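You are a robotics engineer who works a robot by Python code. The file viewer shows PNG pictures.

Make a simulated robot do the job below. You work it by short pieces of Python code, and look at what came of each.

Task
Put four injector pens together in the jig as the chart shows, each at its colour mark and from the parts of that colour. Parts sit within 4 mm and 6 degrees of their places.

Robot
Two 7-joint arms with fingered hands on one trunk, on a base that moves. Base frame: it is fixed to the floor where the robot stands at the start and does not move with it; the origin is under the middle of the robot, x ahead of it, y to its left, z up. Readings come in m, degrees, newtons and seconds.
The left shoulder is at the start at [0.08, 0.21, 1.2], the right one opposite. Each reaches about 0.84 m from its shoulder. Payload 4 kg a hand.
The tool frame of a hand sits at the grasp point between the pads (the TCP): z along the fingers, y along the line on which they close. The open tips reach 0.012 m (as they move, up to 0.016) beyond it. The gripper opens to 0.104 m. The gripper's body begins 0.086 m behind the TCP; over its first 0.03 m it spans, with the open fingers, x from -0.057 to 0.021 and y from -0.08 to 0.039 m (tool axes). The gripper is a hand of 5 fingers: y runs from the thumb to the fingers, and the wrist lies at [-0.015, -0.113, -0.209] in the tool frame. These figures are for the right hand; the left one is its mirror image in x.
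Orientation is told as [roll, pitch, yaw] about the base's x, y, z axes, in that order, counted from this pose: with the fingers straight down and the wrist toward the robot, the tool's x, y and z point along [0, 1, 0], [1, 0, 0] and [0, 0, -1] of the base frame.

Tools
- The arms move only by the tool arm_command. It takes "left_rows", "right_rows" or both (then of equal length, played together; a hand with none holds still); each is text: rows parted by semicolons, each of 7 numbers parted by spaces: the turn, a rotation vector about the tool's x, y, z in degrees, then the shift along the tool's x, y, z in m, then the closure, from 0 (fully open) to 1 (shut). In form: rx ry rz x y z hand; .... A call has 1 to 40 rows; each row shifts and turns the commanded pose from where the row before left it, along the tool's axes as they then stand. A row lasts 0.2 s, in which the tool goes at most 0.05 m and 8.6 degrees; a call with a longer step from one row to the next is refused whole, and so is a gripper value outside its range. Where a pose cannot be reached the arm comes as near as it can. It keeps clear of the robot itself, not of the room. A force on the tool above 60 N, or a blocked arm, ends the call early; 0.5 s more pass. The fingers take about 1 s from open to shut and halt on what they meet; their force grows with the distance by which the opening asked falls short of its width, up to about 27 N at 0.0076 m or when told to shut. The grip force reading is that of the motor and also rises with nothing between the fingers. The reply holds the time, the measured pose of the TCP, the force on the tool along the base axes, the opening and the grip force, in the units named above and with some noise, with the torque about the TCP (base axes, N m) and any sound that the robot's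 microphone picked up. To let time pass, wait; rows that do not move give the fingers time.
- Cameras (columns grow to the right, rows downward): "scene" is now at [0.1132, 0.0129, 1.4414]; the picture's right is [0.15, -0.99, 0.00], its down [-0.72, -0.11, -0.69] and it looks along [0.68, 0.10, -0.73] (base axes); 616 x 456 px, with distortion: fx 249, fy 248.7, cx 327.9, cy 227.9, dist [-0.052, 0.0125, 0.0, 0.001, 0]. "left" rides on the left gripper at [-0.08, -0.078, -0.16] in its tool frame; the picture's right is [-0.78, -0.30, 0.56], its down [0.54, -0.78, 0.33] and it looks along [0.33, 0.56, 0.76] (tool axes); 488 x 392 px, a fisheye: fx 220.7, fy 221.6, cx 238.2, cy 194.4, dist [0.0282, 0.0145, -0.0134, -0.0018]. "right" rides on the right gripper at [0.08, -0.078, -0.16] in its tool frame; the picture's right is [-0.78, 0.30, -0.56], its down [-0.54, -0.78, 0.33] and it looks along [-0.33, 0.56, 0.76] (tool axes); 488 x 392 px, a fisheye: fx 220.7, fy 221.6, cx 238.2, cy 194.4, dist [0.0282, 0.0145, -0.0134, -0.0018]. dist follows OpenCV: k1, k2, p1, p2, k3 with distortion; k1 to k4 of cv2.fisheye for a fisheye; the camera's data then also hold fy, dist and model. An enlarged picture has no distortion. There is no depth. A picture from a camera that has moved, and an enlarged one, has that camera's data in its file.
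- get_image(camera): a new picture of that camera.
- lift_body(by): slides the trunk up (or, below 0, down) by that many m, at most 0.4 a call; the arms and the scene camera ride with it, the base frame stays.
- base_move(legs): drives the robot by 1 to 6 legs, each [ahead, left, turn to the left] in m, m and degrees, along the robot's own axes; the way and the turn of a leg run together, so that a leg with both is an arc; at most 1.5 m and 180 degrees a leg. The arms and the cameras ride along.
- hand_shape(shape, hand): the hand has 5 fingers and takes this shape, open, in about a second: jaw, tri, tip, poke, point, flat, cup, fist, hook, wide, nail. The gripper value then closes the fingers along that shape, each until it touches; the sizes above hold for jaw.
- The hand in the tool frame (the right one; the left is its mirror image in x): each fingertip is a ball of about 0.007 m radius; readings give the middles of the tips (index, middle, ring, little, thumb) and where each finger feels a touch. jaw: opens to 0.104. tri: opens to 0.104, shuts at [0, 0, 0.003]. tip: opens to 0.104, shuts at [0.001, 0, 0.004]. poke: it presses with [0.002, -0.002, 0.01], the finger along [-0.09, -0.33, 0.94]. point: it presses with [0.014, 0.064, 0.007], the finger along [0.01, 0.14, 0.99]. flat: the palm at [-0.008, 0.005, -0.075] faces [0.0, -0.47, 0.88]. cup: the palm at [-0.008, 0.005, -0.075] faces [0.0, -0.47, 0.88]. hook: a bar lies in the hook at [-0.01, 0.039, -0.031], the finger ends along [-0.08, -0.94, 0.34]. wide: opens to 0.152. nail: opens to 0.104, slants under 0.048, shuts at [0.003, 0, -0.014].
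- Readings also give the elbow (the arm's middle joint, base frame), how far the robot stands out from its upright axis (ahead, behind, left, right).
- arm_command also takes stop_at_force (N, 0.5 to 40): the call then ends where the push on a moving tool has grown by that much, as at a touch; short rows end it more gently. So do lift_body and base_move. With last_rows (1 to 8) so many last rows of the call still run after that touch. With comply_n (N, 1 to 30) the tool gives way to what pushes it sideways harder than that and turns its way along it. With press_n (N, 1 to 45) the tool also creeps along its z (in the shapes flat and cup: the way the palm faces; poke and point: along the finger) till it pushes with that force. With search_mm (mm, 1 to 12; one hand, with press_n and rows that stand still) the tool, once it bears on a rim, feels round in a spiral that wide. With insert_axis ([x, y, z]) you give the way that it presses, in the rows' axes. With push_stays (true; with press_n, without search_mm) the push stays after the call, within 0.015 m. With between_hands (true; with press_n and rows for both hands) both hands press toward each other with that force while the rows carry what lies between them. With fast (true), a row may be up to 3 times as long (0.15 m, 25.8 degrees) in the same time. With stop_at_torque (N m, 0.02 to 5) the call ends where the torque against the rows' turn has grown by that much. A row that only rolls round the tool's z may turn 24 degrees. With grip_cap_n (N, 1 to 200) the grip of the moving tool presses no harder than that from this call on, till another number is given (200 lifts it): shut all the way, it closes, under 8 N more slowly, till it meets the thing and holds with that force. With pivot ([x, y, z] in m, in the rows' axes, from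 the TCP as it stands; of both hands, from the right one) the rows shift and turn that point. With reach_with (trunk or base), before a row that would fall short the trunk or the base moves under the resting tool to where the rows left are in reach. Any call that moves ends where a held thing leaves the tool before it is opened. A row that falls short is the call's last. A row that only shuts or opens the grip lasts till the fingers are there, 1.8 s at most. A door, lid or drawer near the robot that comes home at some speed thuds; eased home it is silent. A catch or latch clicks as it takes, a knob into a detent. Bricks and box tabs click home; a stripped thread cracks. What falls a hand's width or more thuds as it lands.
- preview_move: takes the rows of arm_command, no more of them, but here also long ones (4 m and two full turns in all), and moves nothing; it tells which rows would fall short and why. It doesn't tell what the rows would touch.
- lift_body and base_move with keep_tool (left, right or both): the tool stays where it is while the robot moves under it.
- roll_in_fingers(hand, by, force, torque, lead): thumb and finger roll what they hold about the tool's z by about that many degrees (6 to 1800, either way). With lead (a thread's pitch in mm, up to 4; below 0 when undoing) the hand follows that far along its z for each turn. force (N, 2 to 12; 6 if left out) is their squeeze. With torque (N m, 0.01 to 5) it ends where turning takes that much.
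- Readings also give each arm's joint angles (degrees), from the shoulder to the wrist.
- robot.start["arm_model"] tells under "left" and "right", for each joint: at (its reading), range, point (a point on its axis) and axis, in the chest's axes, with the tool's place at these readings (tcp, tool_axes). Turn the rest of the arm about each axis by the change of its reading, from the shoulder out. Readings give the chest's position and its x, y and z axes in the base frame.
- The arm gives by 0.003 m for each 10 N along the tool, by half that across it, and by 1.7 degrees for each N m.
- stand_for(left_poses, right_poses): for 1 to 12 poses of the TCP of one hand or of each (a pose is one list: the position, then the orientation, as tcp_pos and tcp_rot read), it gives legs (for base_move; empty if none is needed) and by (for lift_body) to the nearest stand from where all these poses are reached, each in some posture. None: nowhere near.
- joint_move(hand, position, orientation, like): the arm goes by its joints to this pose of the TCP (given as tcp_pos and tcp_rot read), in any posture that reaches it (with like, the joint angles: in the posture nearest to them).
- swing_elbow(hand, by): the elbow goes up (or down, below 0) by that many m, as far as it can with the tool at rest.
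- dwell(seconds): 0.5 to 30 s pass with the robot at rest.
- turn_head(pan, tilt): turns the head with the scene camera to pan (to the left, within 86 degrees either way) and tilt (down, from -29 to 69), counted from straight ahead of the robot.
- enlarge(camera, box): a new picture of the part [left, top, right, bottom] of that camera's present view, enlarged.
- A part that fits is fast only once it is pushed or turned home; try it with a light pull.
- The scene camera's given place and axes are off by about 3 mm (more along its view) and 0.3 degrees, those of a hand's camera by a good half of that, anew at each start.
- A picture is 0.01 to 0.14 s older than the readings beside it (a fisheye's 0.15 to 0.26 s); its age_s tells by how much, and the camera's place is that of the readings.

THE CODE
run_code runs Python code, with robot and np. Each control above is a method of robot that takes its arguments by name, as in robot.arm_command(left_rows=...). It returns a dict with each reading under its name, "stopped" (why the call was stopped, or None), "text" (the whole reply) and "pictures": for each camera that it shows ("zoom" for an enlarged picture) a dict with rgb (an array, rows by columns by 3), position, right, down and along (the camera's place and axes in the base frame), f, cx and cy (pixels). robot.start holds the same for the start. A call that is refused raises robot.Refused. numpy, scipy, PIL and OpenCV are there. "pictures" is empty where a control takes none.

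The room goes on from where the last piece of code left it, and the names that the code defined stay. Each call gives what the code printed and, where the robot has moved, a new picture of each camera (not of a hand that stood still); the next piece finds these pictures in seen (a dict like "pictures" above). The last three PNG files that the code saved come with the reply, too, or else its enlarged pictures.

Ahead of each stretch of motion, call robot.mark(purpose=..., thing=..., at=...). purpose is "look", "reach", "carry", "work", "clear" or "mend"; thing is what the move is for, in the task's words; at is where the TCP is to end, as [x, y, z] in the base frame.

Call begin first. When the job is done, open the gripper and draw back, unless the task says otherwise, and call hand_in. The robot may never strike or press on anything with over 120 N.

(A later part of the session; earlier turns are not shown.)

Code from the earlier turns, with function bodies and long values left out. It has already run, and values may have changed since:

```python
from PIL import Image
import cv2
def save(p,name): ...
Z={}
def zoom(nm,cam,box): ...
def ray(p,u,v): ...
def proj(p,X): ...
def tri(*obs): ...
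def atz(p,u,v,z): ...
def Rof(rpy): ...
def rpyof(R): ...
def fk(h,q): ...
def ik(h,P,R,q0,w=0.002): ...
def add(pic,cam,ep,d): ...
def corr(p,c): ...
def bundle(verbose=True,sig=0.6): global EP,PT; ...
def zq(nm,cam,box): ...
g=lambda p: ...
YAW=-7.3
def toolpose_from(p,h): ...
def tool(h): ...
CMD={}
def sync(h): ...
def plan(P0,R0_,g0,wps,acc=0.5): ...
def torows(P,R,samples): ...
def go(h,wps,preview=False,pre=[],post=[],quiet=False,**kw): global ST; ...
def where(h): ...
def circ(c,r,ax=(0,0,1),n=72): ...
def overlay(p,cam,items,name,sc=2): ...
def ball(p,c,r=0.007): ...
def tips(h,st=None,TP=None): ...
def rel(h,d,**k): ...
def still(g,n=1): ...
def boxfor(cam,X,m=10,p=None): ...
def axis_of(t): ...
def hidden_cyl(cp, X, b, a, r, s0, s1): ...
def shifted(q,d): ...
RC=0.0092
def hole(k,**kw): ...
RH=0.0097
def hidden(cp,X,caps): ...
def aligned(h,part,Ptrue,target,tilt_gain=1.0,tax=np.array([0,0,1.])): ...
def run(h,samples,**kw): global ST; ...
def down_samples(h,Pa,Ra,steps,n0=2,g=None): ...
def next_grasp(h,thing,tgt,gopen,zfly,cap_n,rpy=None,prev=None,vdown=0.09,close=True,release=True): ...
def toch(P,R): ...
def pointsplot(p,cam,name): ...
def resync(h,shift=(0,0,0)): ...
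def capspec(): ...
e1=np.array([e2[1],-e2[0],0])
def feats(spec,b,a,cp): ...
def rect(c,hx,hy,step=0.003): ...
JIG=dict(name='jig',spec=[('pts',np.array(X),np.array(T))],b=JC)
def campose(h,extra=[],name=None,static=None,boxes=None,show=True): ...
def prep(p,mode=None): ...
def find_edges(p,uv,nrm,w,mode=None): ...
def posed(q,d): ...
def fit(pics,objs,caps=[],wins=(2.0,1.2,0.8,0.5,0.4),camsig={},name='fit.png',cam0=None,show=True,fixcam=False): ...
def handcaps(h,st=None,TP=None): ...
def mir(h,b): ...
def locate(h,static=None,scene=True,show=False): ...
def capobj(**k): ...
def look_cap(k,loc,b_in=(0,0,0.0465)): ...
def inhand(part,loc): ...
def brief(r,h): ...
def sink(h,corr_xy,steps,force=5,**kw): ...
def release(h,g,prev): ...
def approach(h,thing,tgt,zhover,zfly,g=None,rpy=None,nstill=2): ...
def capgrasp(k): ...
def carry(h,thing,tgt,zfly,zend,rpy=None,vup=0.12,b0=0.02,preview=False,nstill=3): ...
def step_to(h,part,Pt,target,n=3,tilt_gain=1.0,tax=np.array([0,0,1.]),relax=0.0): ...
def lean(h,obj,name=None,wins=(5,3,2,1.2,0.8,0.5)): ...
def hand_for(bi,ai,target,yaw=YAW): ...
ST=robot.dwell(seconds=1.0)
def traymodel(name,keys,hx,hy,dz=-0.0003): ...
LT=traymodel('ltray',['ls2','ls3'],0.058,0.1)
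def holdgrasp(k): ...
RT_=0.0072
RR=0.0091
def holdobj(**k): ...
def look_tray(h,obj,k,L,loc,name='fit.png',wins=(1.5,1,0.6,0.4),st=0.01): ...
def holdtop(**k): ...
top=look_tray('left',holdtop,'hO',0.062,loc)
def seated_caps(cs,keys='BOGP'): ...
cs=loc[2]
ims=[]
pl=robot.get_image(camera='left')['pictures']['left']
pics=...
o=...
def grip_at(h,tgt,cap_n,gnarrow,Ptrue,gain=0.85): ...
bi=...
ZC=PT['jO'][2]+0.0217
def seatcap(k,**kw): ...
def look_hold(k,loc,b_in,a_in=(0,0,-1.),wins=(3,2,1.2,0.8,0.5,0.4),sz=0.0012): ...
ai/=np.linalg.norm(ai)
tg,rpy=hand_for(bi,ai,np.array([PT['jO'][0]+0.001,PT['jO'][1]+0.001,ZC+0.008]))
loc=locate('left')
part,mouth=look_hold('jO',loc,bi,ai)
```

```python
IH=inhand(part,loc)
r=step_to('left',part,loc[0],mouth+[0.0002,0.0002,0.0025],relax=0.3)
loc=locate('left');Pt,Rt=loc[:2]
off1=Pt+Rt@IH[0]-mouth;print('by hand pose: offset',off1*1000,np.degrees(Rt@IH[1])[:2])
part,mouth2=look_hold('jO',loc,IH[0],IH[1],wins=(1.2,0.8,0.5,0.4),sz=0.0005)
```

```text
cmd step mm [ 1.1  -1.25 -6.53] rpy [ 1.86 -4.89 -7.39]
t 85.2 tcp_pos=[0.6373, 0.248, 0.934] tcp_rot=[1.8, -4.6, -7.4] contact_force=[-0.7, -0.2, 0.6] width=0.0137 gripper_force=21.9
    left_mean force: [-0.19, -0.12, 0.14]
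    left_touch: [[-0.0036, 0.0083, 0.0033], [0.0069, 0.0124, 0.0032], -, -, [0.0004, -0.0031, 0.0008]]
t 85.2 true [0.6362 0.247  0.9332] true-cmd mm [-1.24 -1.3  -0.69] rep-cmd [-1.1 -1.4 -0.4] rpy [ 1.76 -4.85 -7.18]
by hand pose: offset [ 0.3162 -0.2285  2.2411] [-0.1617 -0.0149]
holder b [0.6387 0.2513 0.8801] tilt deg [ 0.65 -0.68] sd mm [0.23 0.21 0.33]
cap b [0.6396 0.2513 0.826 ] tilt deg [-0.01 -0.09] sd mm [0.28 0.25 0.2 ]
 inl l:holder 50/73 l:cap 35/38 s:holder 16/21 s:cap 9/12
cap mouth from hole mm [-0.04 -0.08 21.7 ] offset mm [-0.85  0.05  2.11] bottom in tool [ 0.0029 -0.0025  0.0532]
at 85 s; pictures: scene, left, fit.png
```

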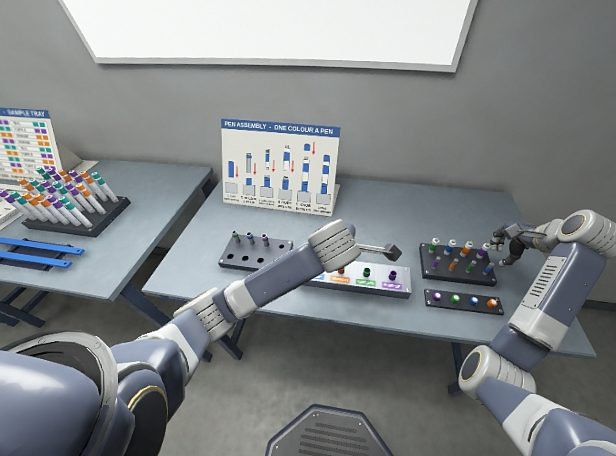

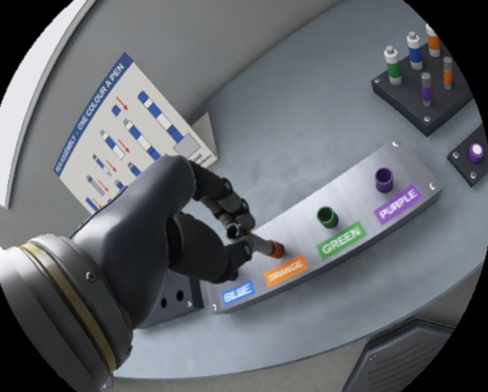

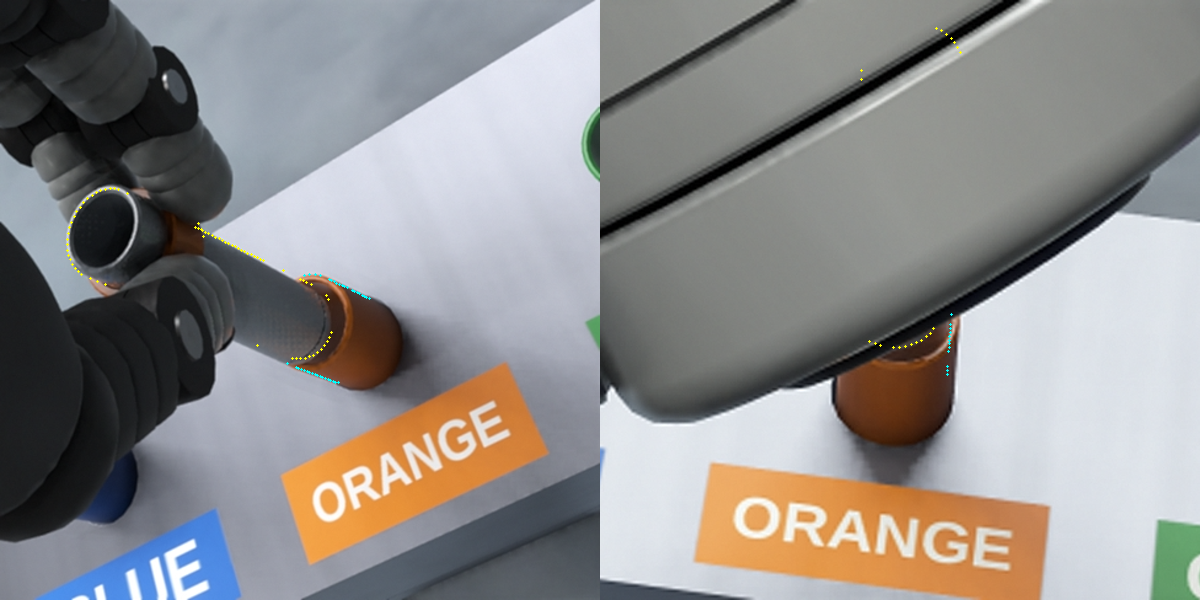

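```python
Pt,Rt,cs,HC=loc;print(np.array(ST['left_fingertips'])[[0,1,4]].tolist())
p=zq('m1','left',[245,218,295,268]);q=posed(corr(p,'left'),cs['left']);q['rgb']=np.clip(p['rgb'].astype(float)*1.5,0,255).astype(np.uint8)
b=Pt+Rt@IH[0]
a=overlay(q,np.zeros(6),[(circ(mouth,0.0076,n=30),'cyan'),(circ(mouth-[0,0,0.0007],0.0091,n=30),'cyan'),(circ(b,0.0072,n=30),'yellow')],None)
Image.fromarray(np.hstack([np.asarray(a),cv2.resize(q['rgb'],None,fx=2,fy=2,interpolation=cv2.INTER_CUBIC)])).save('o1.png')
```

```text
[[-0.0081, 0.0103, 0.0034], [0.0082, 0.0166, 0.003], [-0.001, -0.0088, 0.0018]]
at 85 s; pictures: o1.png
```

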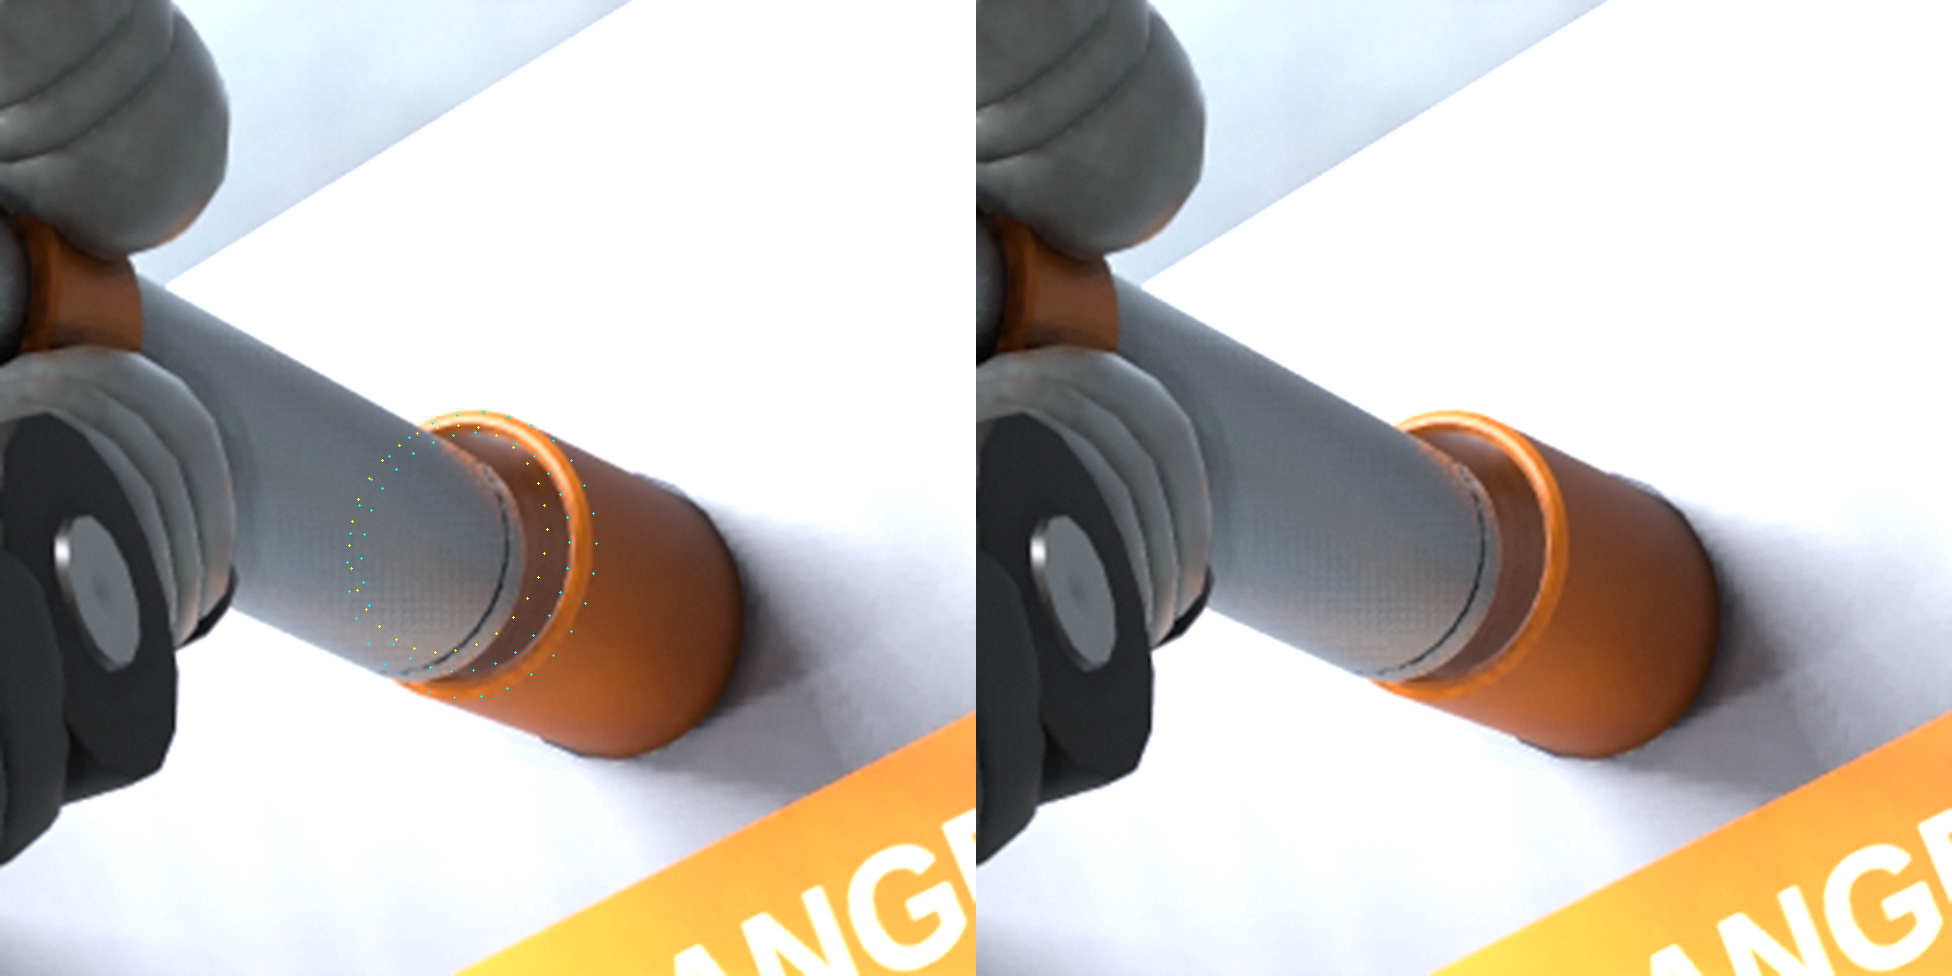

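```python
def holdobj(**k): return dict(dict(name='holder',spec=[('sil',RT_,0.002,0.045),('arc',RT_-0.0002,0,-80,80),('sil',RR,0.048,0.054),('arc',RR,0.047,-80,80),('arc',RT_,0.0615,95,265),('sil',RT_,0.057,0.061)],modes=[0,0,1,1,0,0],solid=[(RT_,0,0.062),(RR,0.047,0.055)]),**k)
a=Rt@IH[1]
pics=[Z['m1'],zq('m3','left',[215,195,295,275])]
o,_=fit(pics,[holdobj(b=b,b0=b+[0,0.002,0],t=a[:2]/a[2],t0=[0.01,-0.025],sb=[0.003,0.003,0.0003],st=0.05),seatcap('jO',b0=mouth-[-0.0005,-0.0005,0.052],t0=[-0.008,-0.008])],HC,wins=(1.2,0.8,0.5,0.4),cam0=cs,fixcam=True)
part=o[0];m2=o[1]['b']+0.052*o[1]['a'];print((m2-mouth)*1000,'offset',(part['b']-m2)*1000,inhand(part,loc))
```

```text
holder b [0.6384 0.252  0.8802] tilt deg [ 1.51 -1.56] sd mm [0.18 0.13 0.29]
cap b [0.6394 0.2513 0.826 ] tilt deg [-0.09 -0.09] sd mm [0.3  0.26 0.19]
 inl l:holder 64/69 l:cap 39/39 l:holder 80/93 l:cap 37/39
[ 0.7742  0.8237 -0.0164] offset [-0.9941  0.7496  2.2414] (array([ 0.0036, -0.0029,  0.053 ]), array([ 0.0068,  0.1139, -0.9935]))
at 85 s; pictures: fit.png
```

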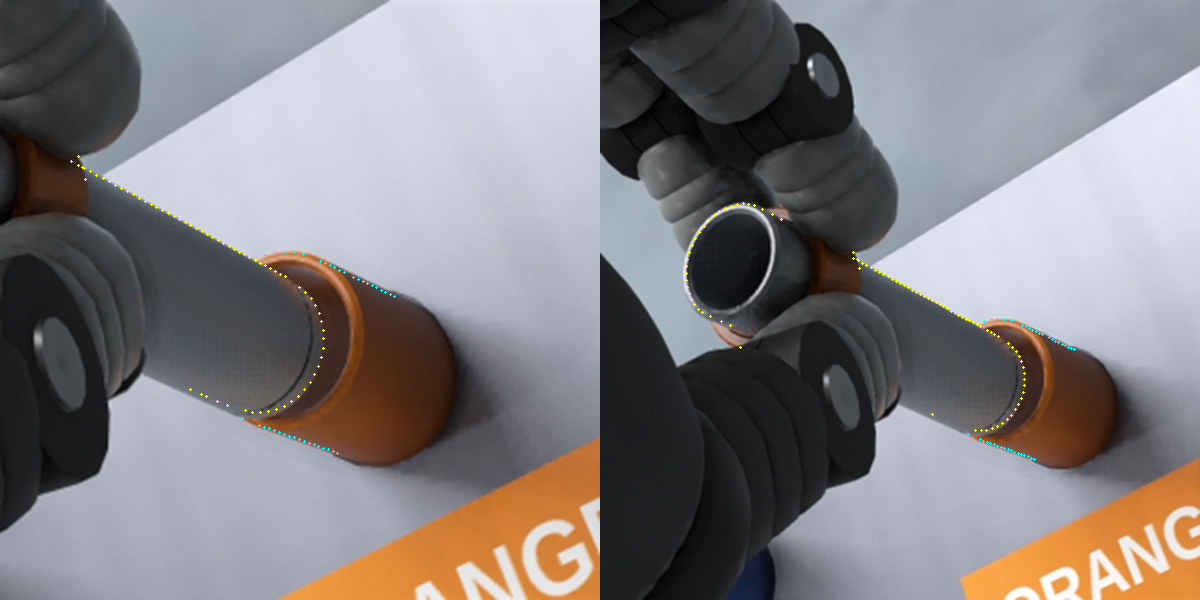

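```python
def insert(h,part,Pt,target,steps,force=6,tilt_gain=1.0,**kw):
    Pa,Ra=aligned(h,part,Pt,target,tilt_gain);P,R=CMD[h]
    print('cmd step mm',((Pa-P)*1000).round(2),'rpy',rpyof(Ra).round(2))
    s=down_samples(h,Pa,Ra,steps,n0=2)
    r=run(h,s,stop_at_force=force,**kw)
    if r['stopped']: CMD[h]=(np.array([Pa[0],Pa[1],tool(h)[0][2]+Pa[2]*0]),Ra)
    return r
robot.mark(purpose='carry',thing='orange holder',at=[0.637,0.247,0.886])
r=insert('left',part,Pt,mouth+[0.0003,0,0.0017],[0.0015,0.002,0.003,0.005,0.005,0.005,0.005,0.005,0.005,0.004,0.003,0.002,0.002])
where('left');print(np.array(ST['left_fingertips'])[[0,1,4]].tolist())
a=zq('a4','left',[215,190,315,290]);b=zq('m2','scene',boxfor('scene',[PT['jO'],PT['jO']+[0,0,0.05]],12))
Image.fromarray(np.hstack([a['rgb'][:456],b['rgb']])).save('o1.png')
```

```text
cmd step mm [-0.88 -0.14 -0.49] rpy [ 0.5  -6.59 -7.25]
t 88.3 tcp_pos=[0.6366, 0.2483, 0.8988] tcp_rot=[0.7, -6.3, -7.3] contact_force=[-0.3, -0.4, 0.2] width=0.0139 gripper_force=22.0
    left_touch: [[-0.0045, 0.007, 0.0032], [0.0084, 0.0113, 0.0021], -, -, [-0.0001, -0.0046, 0.0009]]
    stopped in row 13 (left hand): the force on the tool changed by as much as was asked; the commanded pose now lies on the row's line, as far along as the tool got
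left tool [0.6354 0.2478 0.9   ] [ 0.64 -6.34 -7.25] minus cmd mm [-1.09 -0.35  0.  ] reading minus tool [ 1.2  0.5 -1.2]
[[-0.0084, 0.0093, 0.0027], [0.0116, 0.0152, 0.0025], [-0.0024, -0.0076, 0.0001]]
at 88 s; pictures: scene, left, o1.png
```

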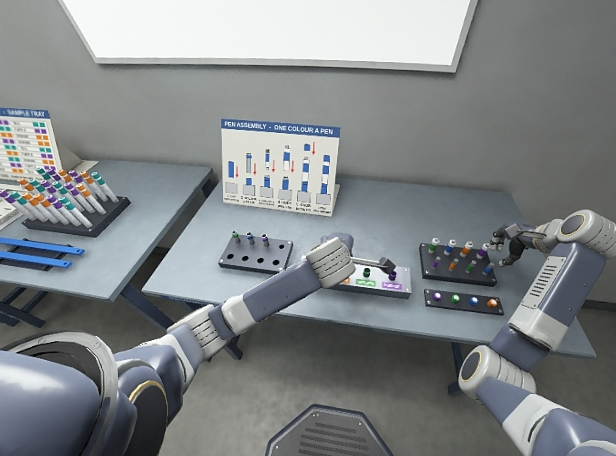

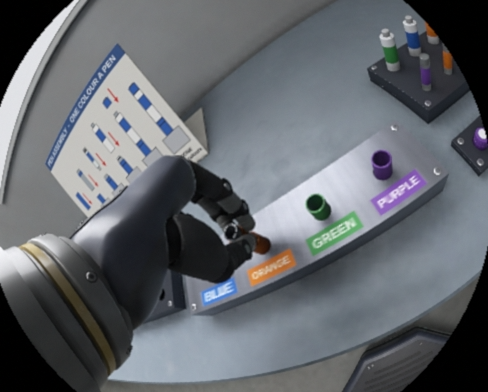

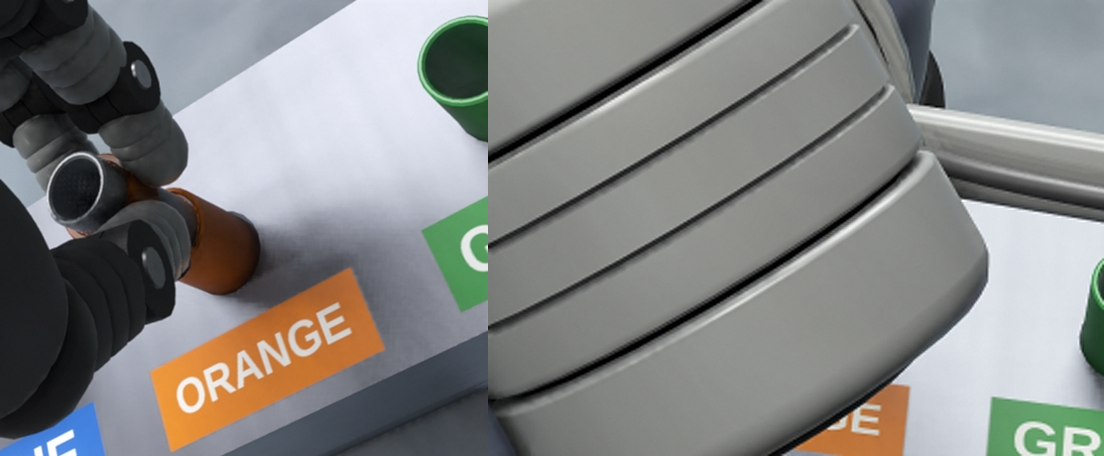

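```python
loc=locate('left',scene=False,show=True);Pt,Rt,cs,HC=loc
pics=[zq('m1','left',[218,205,278,265])]
bz=Pt[2]-0.052
o,_=fit(pics,[holdobj(b=np.array([mouth[0]+0.0004,mouth[1]+0.0004,bz]),sb=[0.0006,0.0006,0.003],st=0.02),seatcap('jO',b0=mouth-[-0.0005,-0.0005,0.052],t0=[-0.008,-0.008])],HC,wins=(3,2,1.2,0.8,0.5,0.4),cam0=cs,fixcam=True)
part=o[0];print('ring gap mm',(part['b'][2]+0.047-ZC)*1000,inhand(part,loc),'ring centre in tool',Rt.T@(part['b']+0.051*part['a']-Pt))
save(dict(rgb=np.clip(Z['m1']['rgb'].astype(float)*1.7,0,255)),'o1.png');print(ST['text'])
```

```text
cam {'left': [0.3, -0.1, -1.0, 0.2, -1.2, 0.6]} inl l:jig 155/197 l:jig 120/165 l:jig 66/86
t 88.3 true [0.6359 0.2478 0.8991] true-cmd mm [-0.64 -0.34 -0.84] rep-cmd [-1.1 -0.3  0. ] rpy [ 0.65 -6.4  -7.22]
holder b [0.6389 0.2512 0.8489] tilt deg [-0.78  0.53] sd mm [0.52 0.38 0.97]
cap b [0.6395 0.2515 0.826 ] tilt deg [-0.12  0.29] sd mm [0.36 0.29 0.2 ]
 inl l:holder 34/39 l:cap 20/20
ring gap mm 17.918216368300264 (array([ 0.0031, -0.003 ,  0.0502]), array([ 0.0188,  0.097 , -0.9951])) ring centre in tool [ 0.0041  0.0019 -0.0005]
clock: 88.3
left_tcp_pos: [0.6366, 0.2483, 0.8988]
left_tcp_rot: [0.7, -6.3, -7.3]
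left_contact_force: [-0.3, -0.4, 0.2]
left_moment: [-0.03, 0.03, 0.01]
left_width: 0.0139
left_gripper_force: 22.0
left_shape: tri
left_fingertips: [[-0.0084, 0.0093, 0.0027], [0.0116, 0.0152, 0.0025], [0.0243, -0.0052, -0.0647], [0.0376, -0.0051, -0.0696], [-0.0024, -0.0076, 0.0001]]
left_touch: [[-0.0045, 0.007, 0.0032], [0.0084, 0.0113, 0.0021], -, -, [-0.0001, -0.0046, 0.0009]]
left_joint angles: [20.1, 37.4, -69.0, 105.0, 0.7, -91.2, 53.3]
left_elbow: [0.4183, 0.5336, 0.9549]
right_tcp_pos: [0.6464, -0.1618, 0.9312]
right_tcp_rot: [0.0, 0.1, -7.2]
right_contact_force: [0.1, 0.8, -0.4]
right_moment: [-0.05, 0.01, 0.01]
right_width: 0.0354
right_gripper_force: 0.1
right_shape: tri
right_fingertips: [[0.0081, 0.0247, 0.0038], [-0.0093, 0.0258, 0.0045], [-0.025, -0.0073, -0.0549], [-0.0359, -0.0077, -0.0616], [0.0, -0.025, 0.0032]]
right_joint angles: [19.0, 37.7, 10.4, 88.7, 10.7, -92.9, -25.4]
right_elbow: [0.3503, -0.0147, 0.9508]
left joints allow a turn about the tool's z of: [230.0, -40.0]
trunk travel left (down, up): [-0.576, 0.264]
robot x, y, heading: [0.1475, 0.2788, -7.4]
stands out: [0.613, 0.27, 0.357, 0.434]
chest position: [0.1499, 0.2768, 1.1999]
chest axes: [[0.992, -0.1259, -0.0026], [0.1259, 0.992, 0.0006], [0.0025, -0.0009, 1.0]]
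head pan, tilt: [8.7, 46.6]
stopped in row 13 (left hand): the force on the tool changed by as much as was asked; the commanded pose now lies on the row's line, as far along as the tool got
at 88 s; pictures: fit.png, o1.png
```

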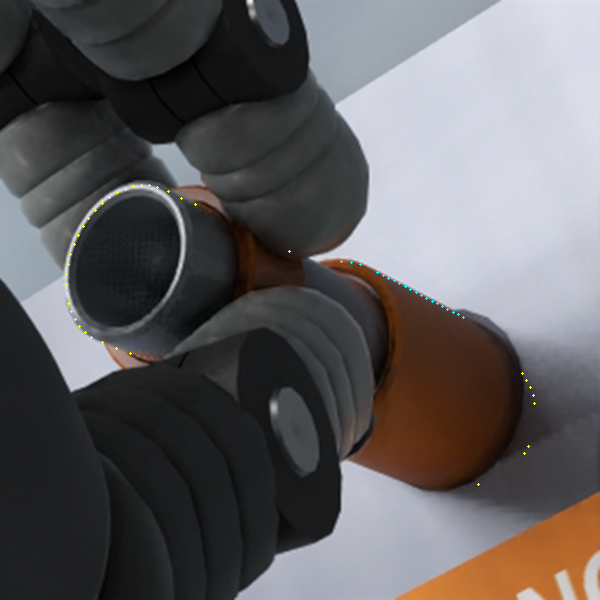

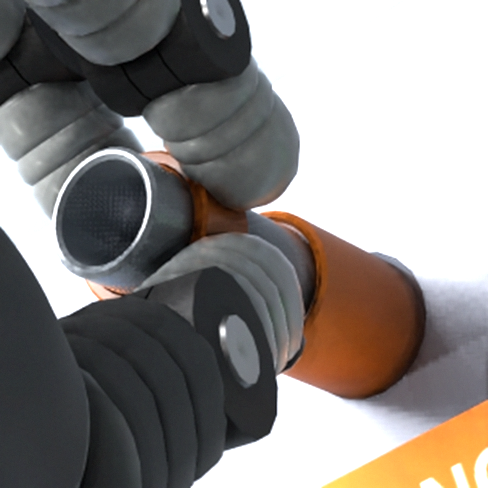

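```python
robot.mark(purpose='work',thing='orange holder',at=[0.637,0.248,0.882])
P,R=CMD['left'];z0=Pt[2]
r=run('left',[(P-[0,0,z],R,1.0) for z in [0.001,0.002,0.003,0.003,0.003,0.003]])
print(ST['left_moment'],np.array(ST['left_fingertips'])[[0,1,4]].tolist())
def check_hold(k,mouth):
    global loc,part
    loc=locate('left',scene=False);Pt,Rt,cs,HC=loc
    pics=[zq('m1','left',[218,205,278,265])]
    bz=Pt[2]-0.051
    ho=holdobj(b=np.array([mouth[0]+0.0004,mouth[1]+0.0004,bz]),sb=[0.0004,0.0004,0.003],st=0.012);ho['spec']=ho['spec'][2:];ho['modes']=ho['modes'][2:]
    o,_=fit(pics,[ho],HC,wins=(3,2,1.2,0.8,0.5,0.4),cam0=cs,fixcam=True)
    part=o[0];print('ring gap mm',(part['b'][2]+0.047-ZC)*1000,'ring centre in tool',Rt.T@(part['b']+0.051*part['a']-Pt))
check_hold('jO',mouth)
```

```text
t 89.5 tcp_pos=[0.6352, 0.2485, 0.8981] tcp_rot=[0.7, -6.4, -7.2] contact_force=[0.0, -0.8, 4.4] width=0.0139 gripper_force=22.2
    left_mean force: [-0.09, -0.98, 4.58]
    left_touch: [[-0.0042, 0.0055, 0.0019], [0.0086, 0.0117, 0.002], -, -, [0.0004, -0.0042, 0.0008]]
[0.05, -0.01, -0.01] [[-0.0081, 0.0082, 0.0017], [0.0109, 0.016, 0.0026], [-0.0005, -0.0077, 0.0007]]
t 89.5 true [0.6348 0.248  0.8983] true-cmd mm [-1.74 -0.15  1.3 ] rep-cmd [-2.1  0.9  1.4] rpy [ 0.63 -6.62 -7.19]
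holder b [0.6387 0.2512 0.848 ] tilt deg [-0.83  1.25] sd mm [0.38 0.36 0.75]
 inl l:holder 26/31
ring gap mm 17.02905757391171 ring centre in tool [ 0.0047  0.0027 -0.0004]
at 90 s; pictures: scene, fit.png
```

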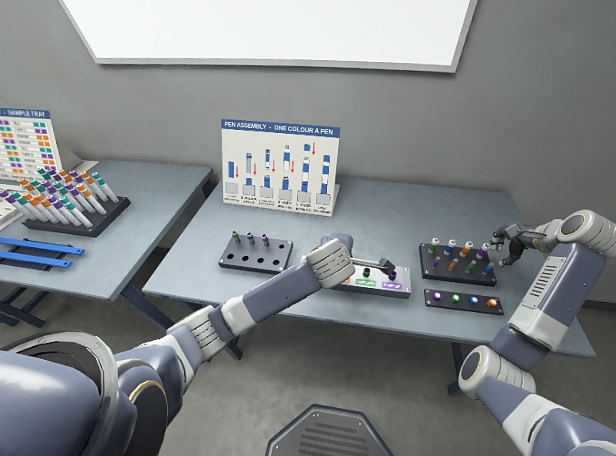

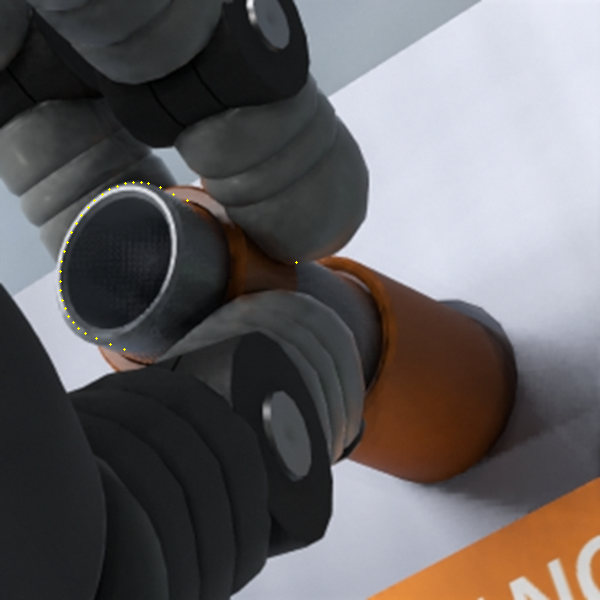

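```python
robot.mark(purpose='mend',thing='orange holder',at=[0.637,0.248,0.9])
P,R=CMD['left'];Pn=P+[0.0,0.0,0.002]
r=run('left',[(Pn,R,1.0),(Pn,R,0.70),(Pn,R,0.70)])
loc=locate('left',scene=False);Pt,Rt,cs,HC=loc
p=zq('m1','left',[218,200,288,270]);q=posed(corr(p,'left'),cs['left']);q['rgb']=np.clip(p['rgb'].astype(float)*1.4,0,255).astype(np.uint8)
c0=np.array([PT['jO'][0],PT['jO'][1],ZC])
overlay(q,np.zeros(6),[(circ(c0+[0,0,0.015+gap],RT_,n=24),col) for gap,col in [(0.0005,'lime'),(0.009,'yellow'),(0.017,'red')]],'o1.png')
```

```text
t 91.1 tcp_pos=[0.6359, 0.2481, 0.8982] tcp_rot=[0.8, -6.3, -7.4] contact_force=[-0.5, -0.7, -0.1] width=0.0303 gripper_force=0.1
    left_mean force: [-0.24, -0.12, 0.27]
t 91.1 true [0.6356 0.2484 0.8976] true-cmd mm [-0.92  0.26 -1.41] rep-cmd [-0.6 -0.5 -0.4] rpy [ 0.69 -6.38 -7.17]
at 91 s; pictures: scene, left, o1.png
```

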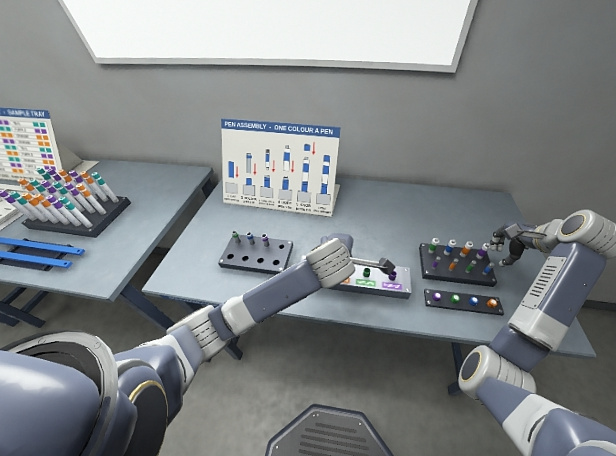

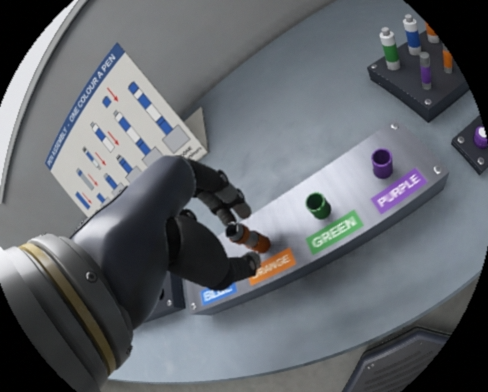

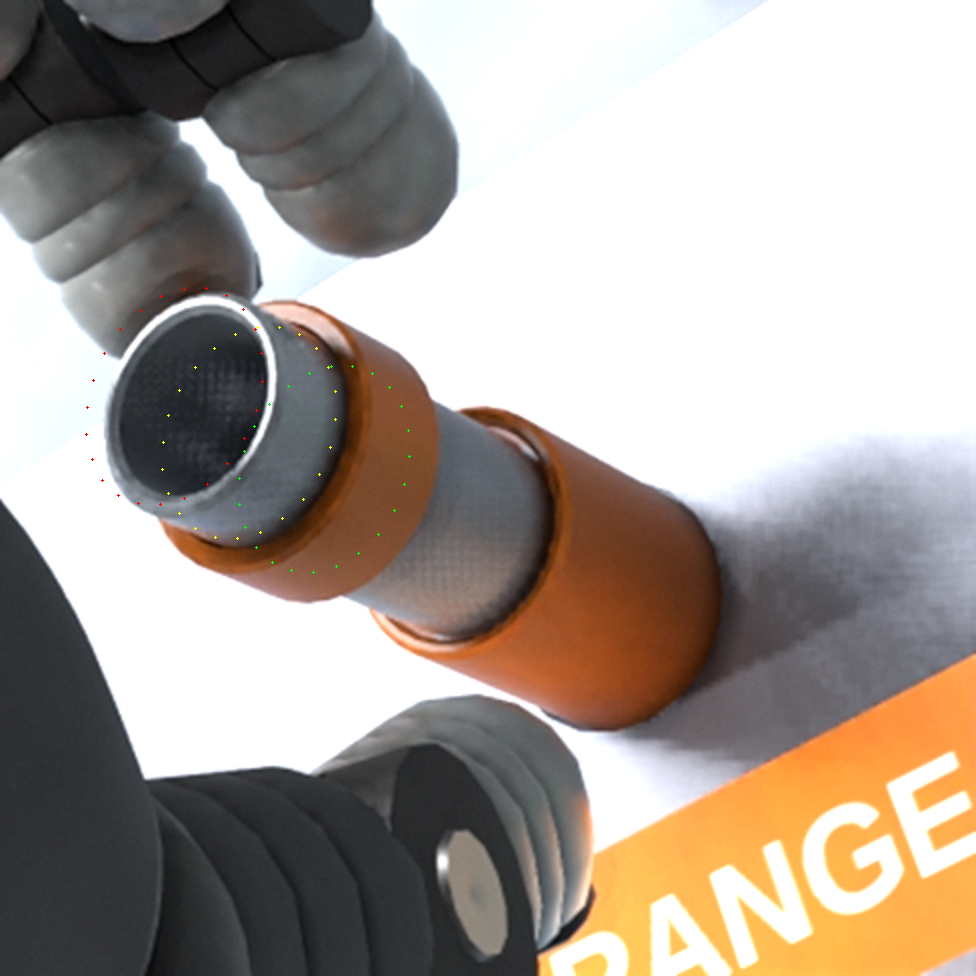

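```python
def standing_holder(k,loc,gap,h='left',name='fit.png',wins=(2,1.2,0.8,0.5,0.4),scene=True):
    Pt,Rt,cs,HC=loc;pl=robot.get_image(camera=h)['pictures'][h]
    c=np.array([PT[k][0],PT[k][1],ZC+gap-0.047])
    pics=[zq('m1',h,boxfor(h,[c+[0,0,0.025],c+[0,0,0.062]],20,pl))]
    if scene: pics.append(zq('m2','scene',boxfor('scene',[PT[k],c+[0,0,0.062]],12)))
    ho=holdobj(b=c,sb=[0.0005,0.0005,0.003],st=0.012);ho['spec']=ho['spec'][2:];ho['modes']=ho['modes'][2:]
    ho['spec']+=[('arc',0.0061,0.0618,0,353)];ho['modes']+=[0];ho['solid']=[(RR,0.047,0.055),(RT_,0,0.060)]
    o,_=fit(pics,[ho],HC,wins=wins,cam0=cs,fixcam=True,name=name);o=o[0]
    top=o['b']+0.062*o['a'];print('ring gap mm %.2f'%((o['b'][2]+0.047-ZC)*1000),'top from hole',((top-PT[k])*1000).round(2));return top
top=standing_holder('jO',loc,0.016,scene=False,name=None)
tgt=top+[0,0,-0.0033+0.003]
robot.mark(purpose='reach',thing='orange holder',at=[float(x) for x in tgt])
r=go('left',[dict(p=tgt+[0.0008,0,0.0005],rpy=[0,0,YAW],g=0.80,v=0.03)],post=still(0.80,3))
loc=locate('left');top=standing_holder('jO',loc,top[2]-0.015-ZC)
print('top in tool',loc[1].T@(top-loc[0]),np.array(ST['left_fingertips'])[[0,1,4]].tolist())
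```

```text
holder b [0.6395 0.2512 0.8466] tilt deg [-0.16 -0.16] sd mm [0.4  0.37 0.57]
 inl l:holder 97/112
ring gap mm 15.60 top from hole [-0.31 -0.27 52.3 ]
t 92.8 tcp_pos=[0.6396, 0.2516, 0.9078] tcp_rot=[0.4, 0.0, -7.2] contact_force=[-0.1, -0.6, 0.5] width=0.0207 gripper_force=0.1
    left_mean force: [-0.22, 0.11, 0.32]
t 92.8 true [0.6394 0.2517 0.9073] true-cmd mm [-0.64  0.64 -1.5 ] rep-cmd [-0.   0.9 -1.9] rpy [ 0.37  0.14 -7.09]
holder b [0.6393 0.2511 0.8479] tilt deg [-0.63 -0.6 ] sd mm [0.4  0.36 0.37]
 inl l:holder 69/98 s:holder 17/20
ring gap mm 16.93 top from hole [-1.   -0.89 53.62]
top in tool [-0.0013 -0.0007 -0.0026] [[-0.0095, 0.0184, 0.003], [0.0094, 0.0169, 0.0039], [-0.0002, -0.0187, 0.0024]]
at 93 s; pictures: scene, left, fit.png
```

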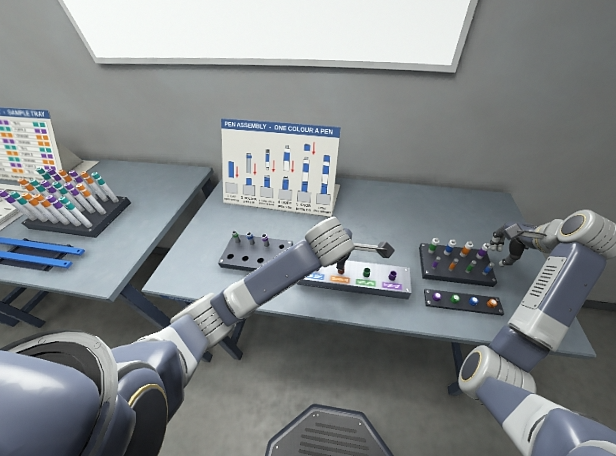

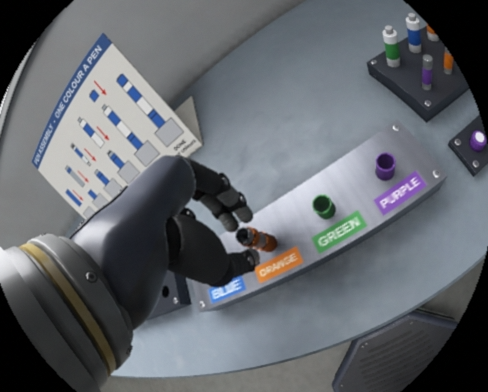

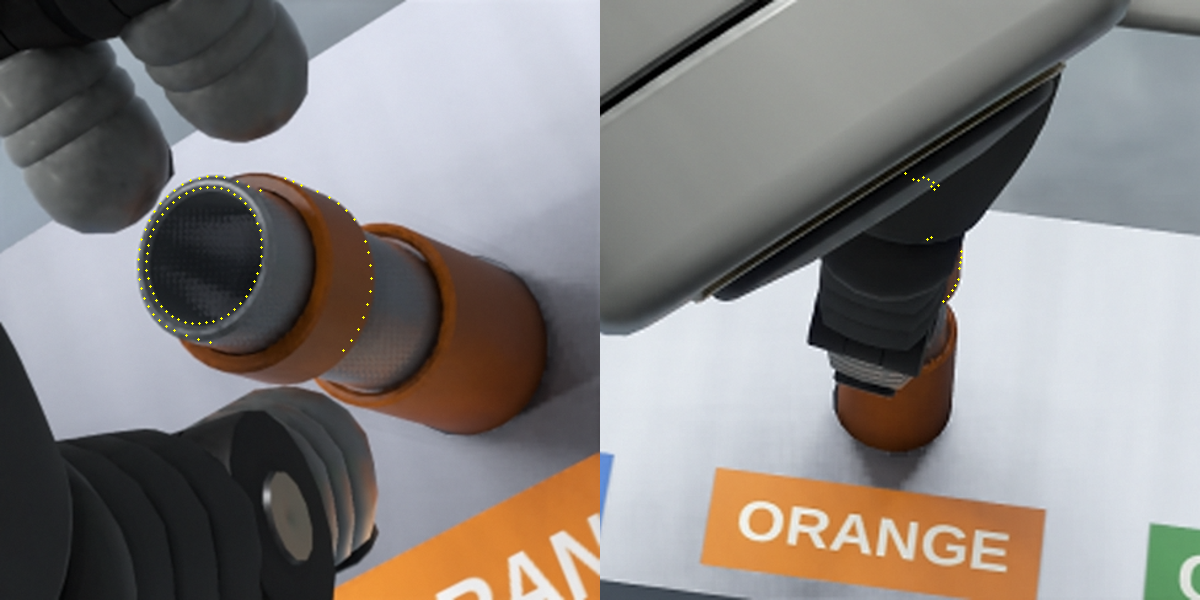

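```python
P,R=CMD['left'];Pn=P+R@[-0.0007,0,0]+[0,0,0.0013]
r=run('left',[(Pn,R,0.80),(Pn,R,0.80),(Pn,R,1.0)],grip_cap_n=22)
print(np.array(ST['left_fingertips'])[[0,1,4]].tolist())
a=zq('a4','left',[218,200,288,270])
robot.mark(purpose='work',thing='orange holder',at=[0.6396,0.2514,0.893])
r=run('left',[(Pn-[0,0,z],R,1.0) for z in [0.002,0.004,0.006,0.008,0.009,0.009,0.009,0.009]],stop_at_force=25)
print(ST['left_moment'],np.array(ST['left_fingertips'])[[0,1,4]].tolist())
loc=locate('left',scene=False);top=standing_holder('jO',loc,loc[0][2]+0.001-0.015-ZC,scene=False);print('top in tool',loc[1].T@(top-loc[0]))
save(a,'o1.png')
```

```text
t 94.4 tcp_pos=[0.6407, 0.2517, 0.9105] tcp_rot=[0.4, 0.0, -7.2] contact_force=[0.1, 0.0, 1.1] width=0.0053 gripper_force=8.8
    left_mean force: [0.17, 0.07, 0.6]
    left_touch: [[-0.0063, 0.0081, 0.0067], [0.0052, 0.0078, 0.0099], -, -, [-0.0013, -0.0066, 0.0033]]
[[-0.0099, 0.0122, 0.0035], [0.0093, 0.0113, 0.0052], [0.0001, -0.0121, 0.003]]
t 96.7 tcp_pos=[0.6413, 0.2523, 0.9031] tcp_rot=[0.1, -0.4, -7.2] contact_force=[2.0, 3.3, 6.7] width=0.0037 gripper_force=22.2
    left_mean force: [1.32, 2.64, 7.69]
    left_touch: [[-0.0095, 0.007, 0.0054], [0.0017, 0.0067, 0.0114], -, -, [-0.0019, -0.0066, 0.0038]]
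[0.04, -0.09, 0.07] [[-0.0097, 0.0096, 0.0043], [0.0051, 0.0093, 0.0044], [0.0006, -0.0108, 0.0025]]
t 96.7 true [0.6415 0.254  0.9025] true-cmd mm [1.45 3.68 1.41] rep-cmd [1.1 2.9 2.2] rpy [ 0.18 -0.39 -6.92]
holder b [0.6397 0.2509 0.8402] tilt deg [ 0.26 -0.68] sd mm [0.43 0.42 0.94]
 inl l:holder 42/56
ring gap mm 9.21 top from hole [ 0.42 -1.13 45.9 ]
top in tool [-0.004  -0.001   0.0003]
at 97 s; pictures: scene, left, fit.png, o1.png
```

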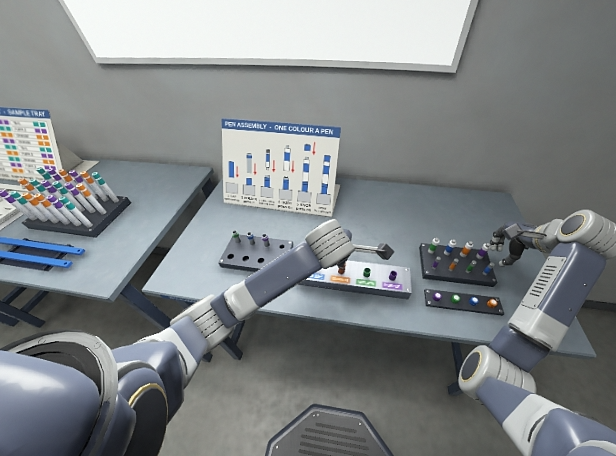

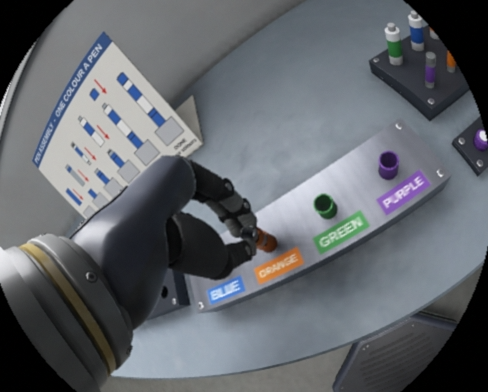

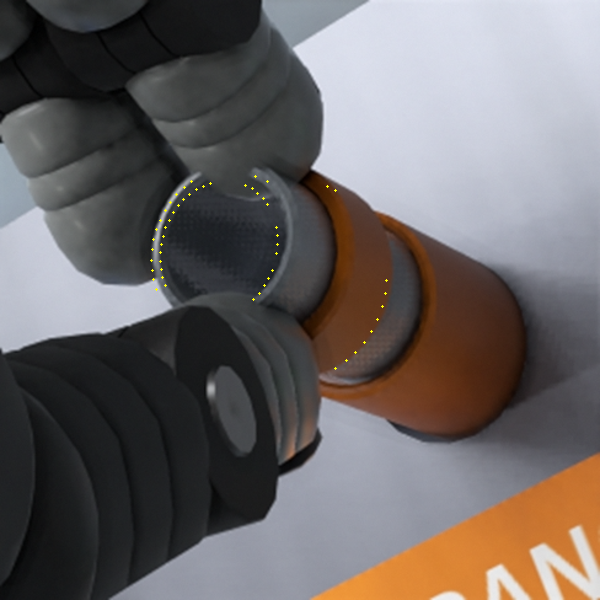

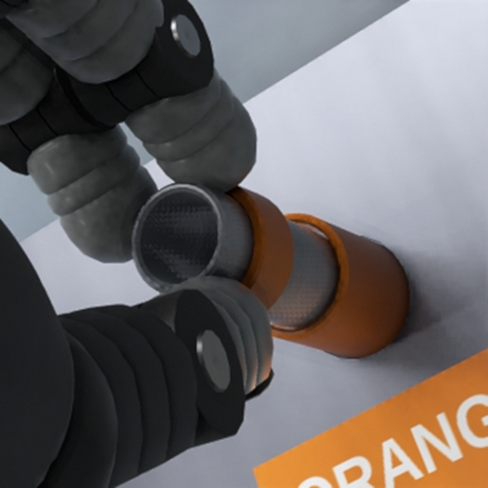

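```python
P,R=CMD['left']
r=run('left',[(P-[0,0,z],R,1.0) for z in [0.001,0.003,0.005,0.007,0.009,0.0105,0.012,0.012,0.012,0.012]],stop_at_force=22,grip_cap_n=15)
print(ST['left_moment'],np.array(ST['left_fingertips'])[[0,1,4]].tolist())
loc=locate('left',scene=False);top=standing_holder('jO',loc,0.001,scene=False);print('top in tool',loc[1].T@(top-loc[0]))
```

```text
t 98.8 tcp_pos=[0.6399, 0.2529, 0.894] tcp_rot=[0.1, -0.4, -7.3] contact_force=[-1.0, 3.8, 11.4] width=0.0046 gripper_force=15.0
    left_mean force: [0.22, 3.35, 11.19]
    left_touch: [[-0.0081, 0.009, 0.0052], [0.0052, 0.0041, 0.0075], -, -, [-0.0015, -0.005, 0.0043]]
    heard: snap
[0.01, -0.04, 0.01] [[-0.0098, 0.0117, 0.0044], [0.0091, 0.0054, 0.0019], [0.0001, -0.009, 0.0032]]
t 98.8 true [0.6392 0.2523 0.8931] true-cmd mm [-0.81  1.95  4.05] rep-cmd [-0.2  1.6  4.6] rpy [-0.08 -0.44 -7.24]
holder b [0.6396 0.2512 0.8312] tilt deg [ 0.11 -0.38] sd mm [0.46 0.43 1.03]
 inl l:holder 28/44
ring gap mm 0.23 top from hole [ 0.15 -0.55 36.93]
top in tool [-0.0015  0.0007 -0.0001]
at 99 s; pictures: scene, left, fit.png
```

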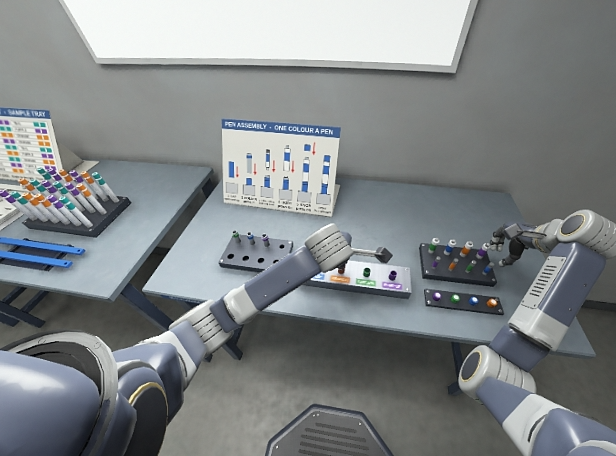

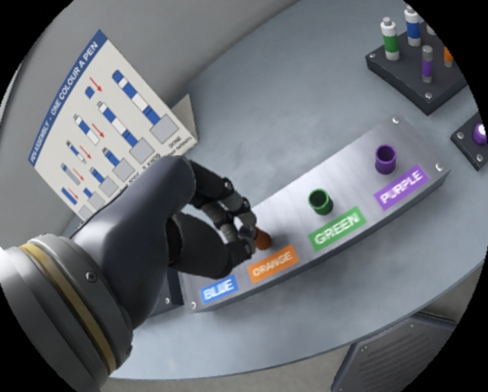

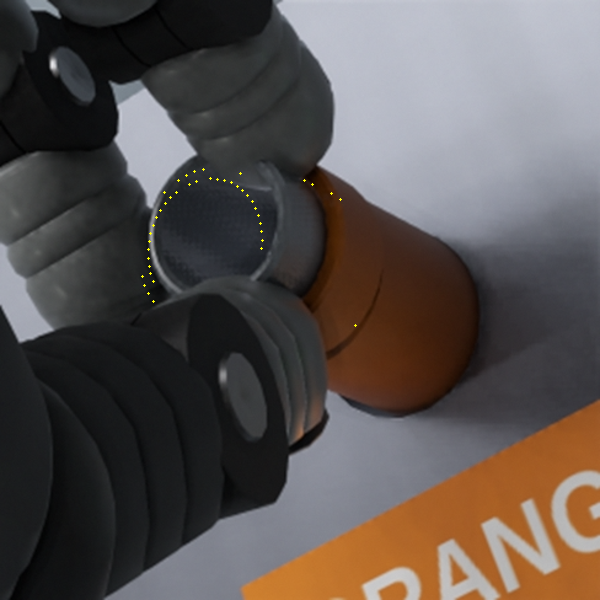

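```python
P,R=CMD['left'];Pu=P+[0,0.0008,0.0075]
r=run('left',[(P+(Pu-P)*f,R,1.0) for f in [0.4,0.8,1,1,1,1]],stop_at_force=20)
loc=locate('left',scene=False);top=standing_holder('jO',loc,0.003,scene=False);print('top in tool',loc[1].T@(top-loc[0]))
```

```text
t 100.5 tcp_pos=[0.6383, 0.2516, 0.8951] tcp_rot=[0.1, 0.1, -7.3] contact_force=[0.9, 2.9, 0.4] width=0.0042 gripper_force=15.3
    left_mean force: [0.84, 1.57, -0.04]
    left_touch: [[-0.007, 0.0098, 0.005], [0.0051, 0.0024, 0.0098], -, -, [-0.0013, -0.0046, 0.003]]
t 100.5 true [0.6383 0.252  0.8946] true-cmd mm [-1.7   0.84 -1.99] rep-cmd [-1.7  0.6 -1.6] rpy [ 0.16  0.   -7.24]
holder b [0.6397 0.2511 0.8318] tilt deg [ 0.11 -0.35] sd mm [0.46 0.43 1.1 ]
 inl l:holder 27/39
ring gap mm 0.77 top from hole [ 0.18 -0.57 37.47]
top in tool [-0.0011  0.0016  0.0008]
at 101 s; pictures: scene, fit.png
```

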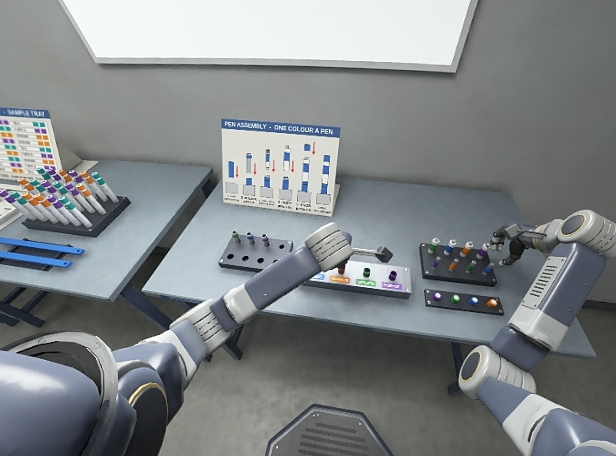

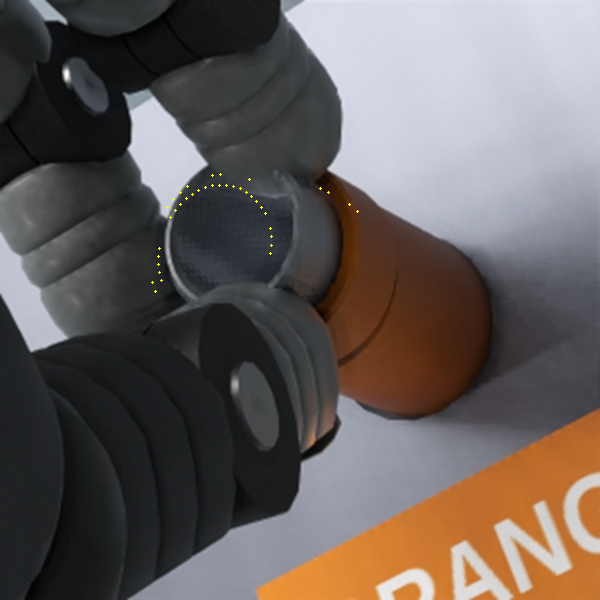

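```python
FF_T=np.array([0.0008,-0.0012,0.0008]);FF_J=np.array([0.0015,0.0013,0.001])
release('left',0.70,'orange holder')
def holdgrasp(top): return top+e1*0.0005+[0,0,-0.0003]
approach('left','purple holder',holdgrasp(PT['hP'])+FF_T,0.907,0.92,g=0.74,nstill=3)
loc=locate('left',static=[LT,JIG])
top=look_tray('left',holdtop,'hP',0.062,loc)
print('hand minus aim',(loc[0]-holdgrasp(top))*1000)
b=zq('s1','scene',[300,240,416,300]);save(b,'o1.png')
```

```text
t 102.0 tcp_pos=[0.6375, 0.2508, 0.8954] tcp_rot=[0.0, 0.1, -7.4] contact_force=[0.3, 0.0, -0.2] width=0.0328 gripper_force=0.0
    left_mean force: [0.37, 1.51, -0.12]
t 104.6 tcp_pos=[0.739, 0.4817, 0.9076] tcp_rot=[0.0, 0.1, -7.3] contact_force=[0.5, -1.0, 0.3] width=0.0267 gripper_force=0.0
    left_mean force: [0.2, 0.41, -0.07]
t 104.6 true [0.7385 0.4822 0.907 ] true-cmd mm [-2.27  2.43 -0.01] rep-cmd [-1.8  2.8  0.2] rpy [-0.06  0.04 -7.39]
holder b [0.7395 0.4813 0.826 ] tilt deg [0.16 0.05] sd mm [0.39 0.26 0.31]
 inl l:holder 77/91 s:holder 54/74
top minus map mm [0.1997 0.247  0.0528]
hand minus aim [-1.6691  0.9835 19.2576]
at 105 s; pictures: scene, left, fit.png, o1.png
```

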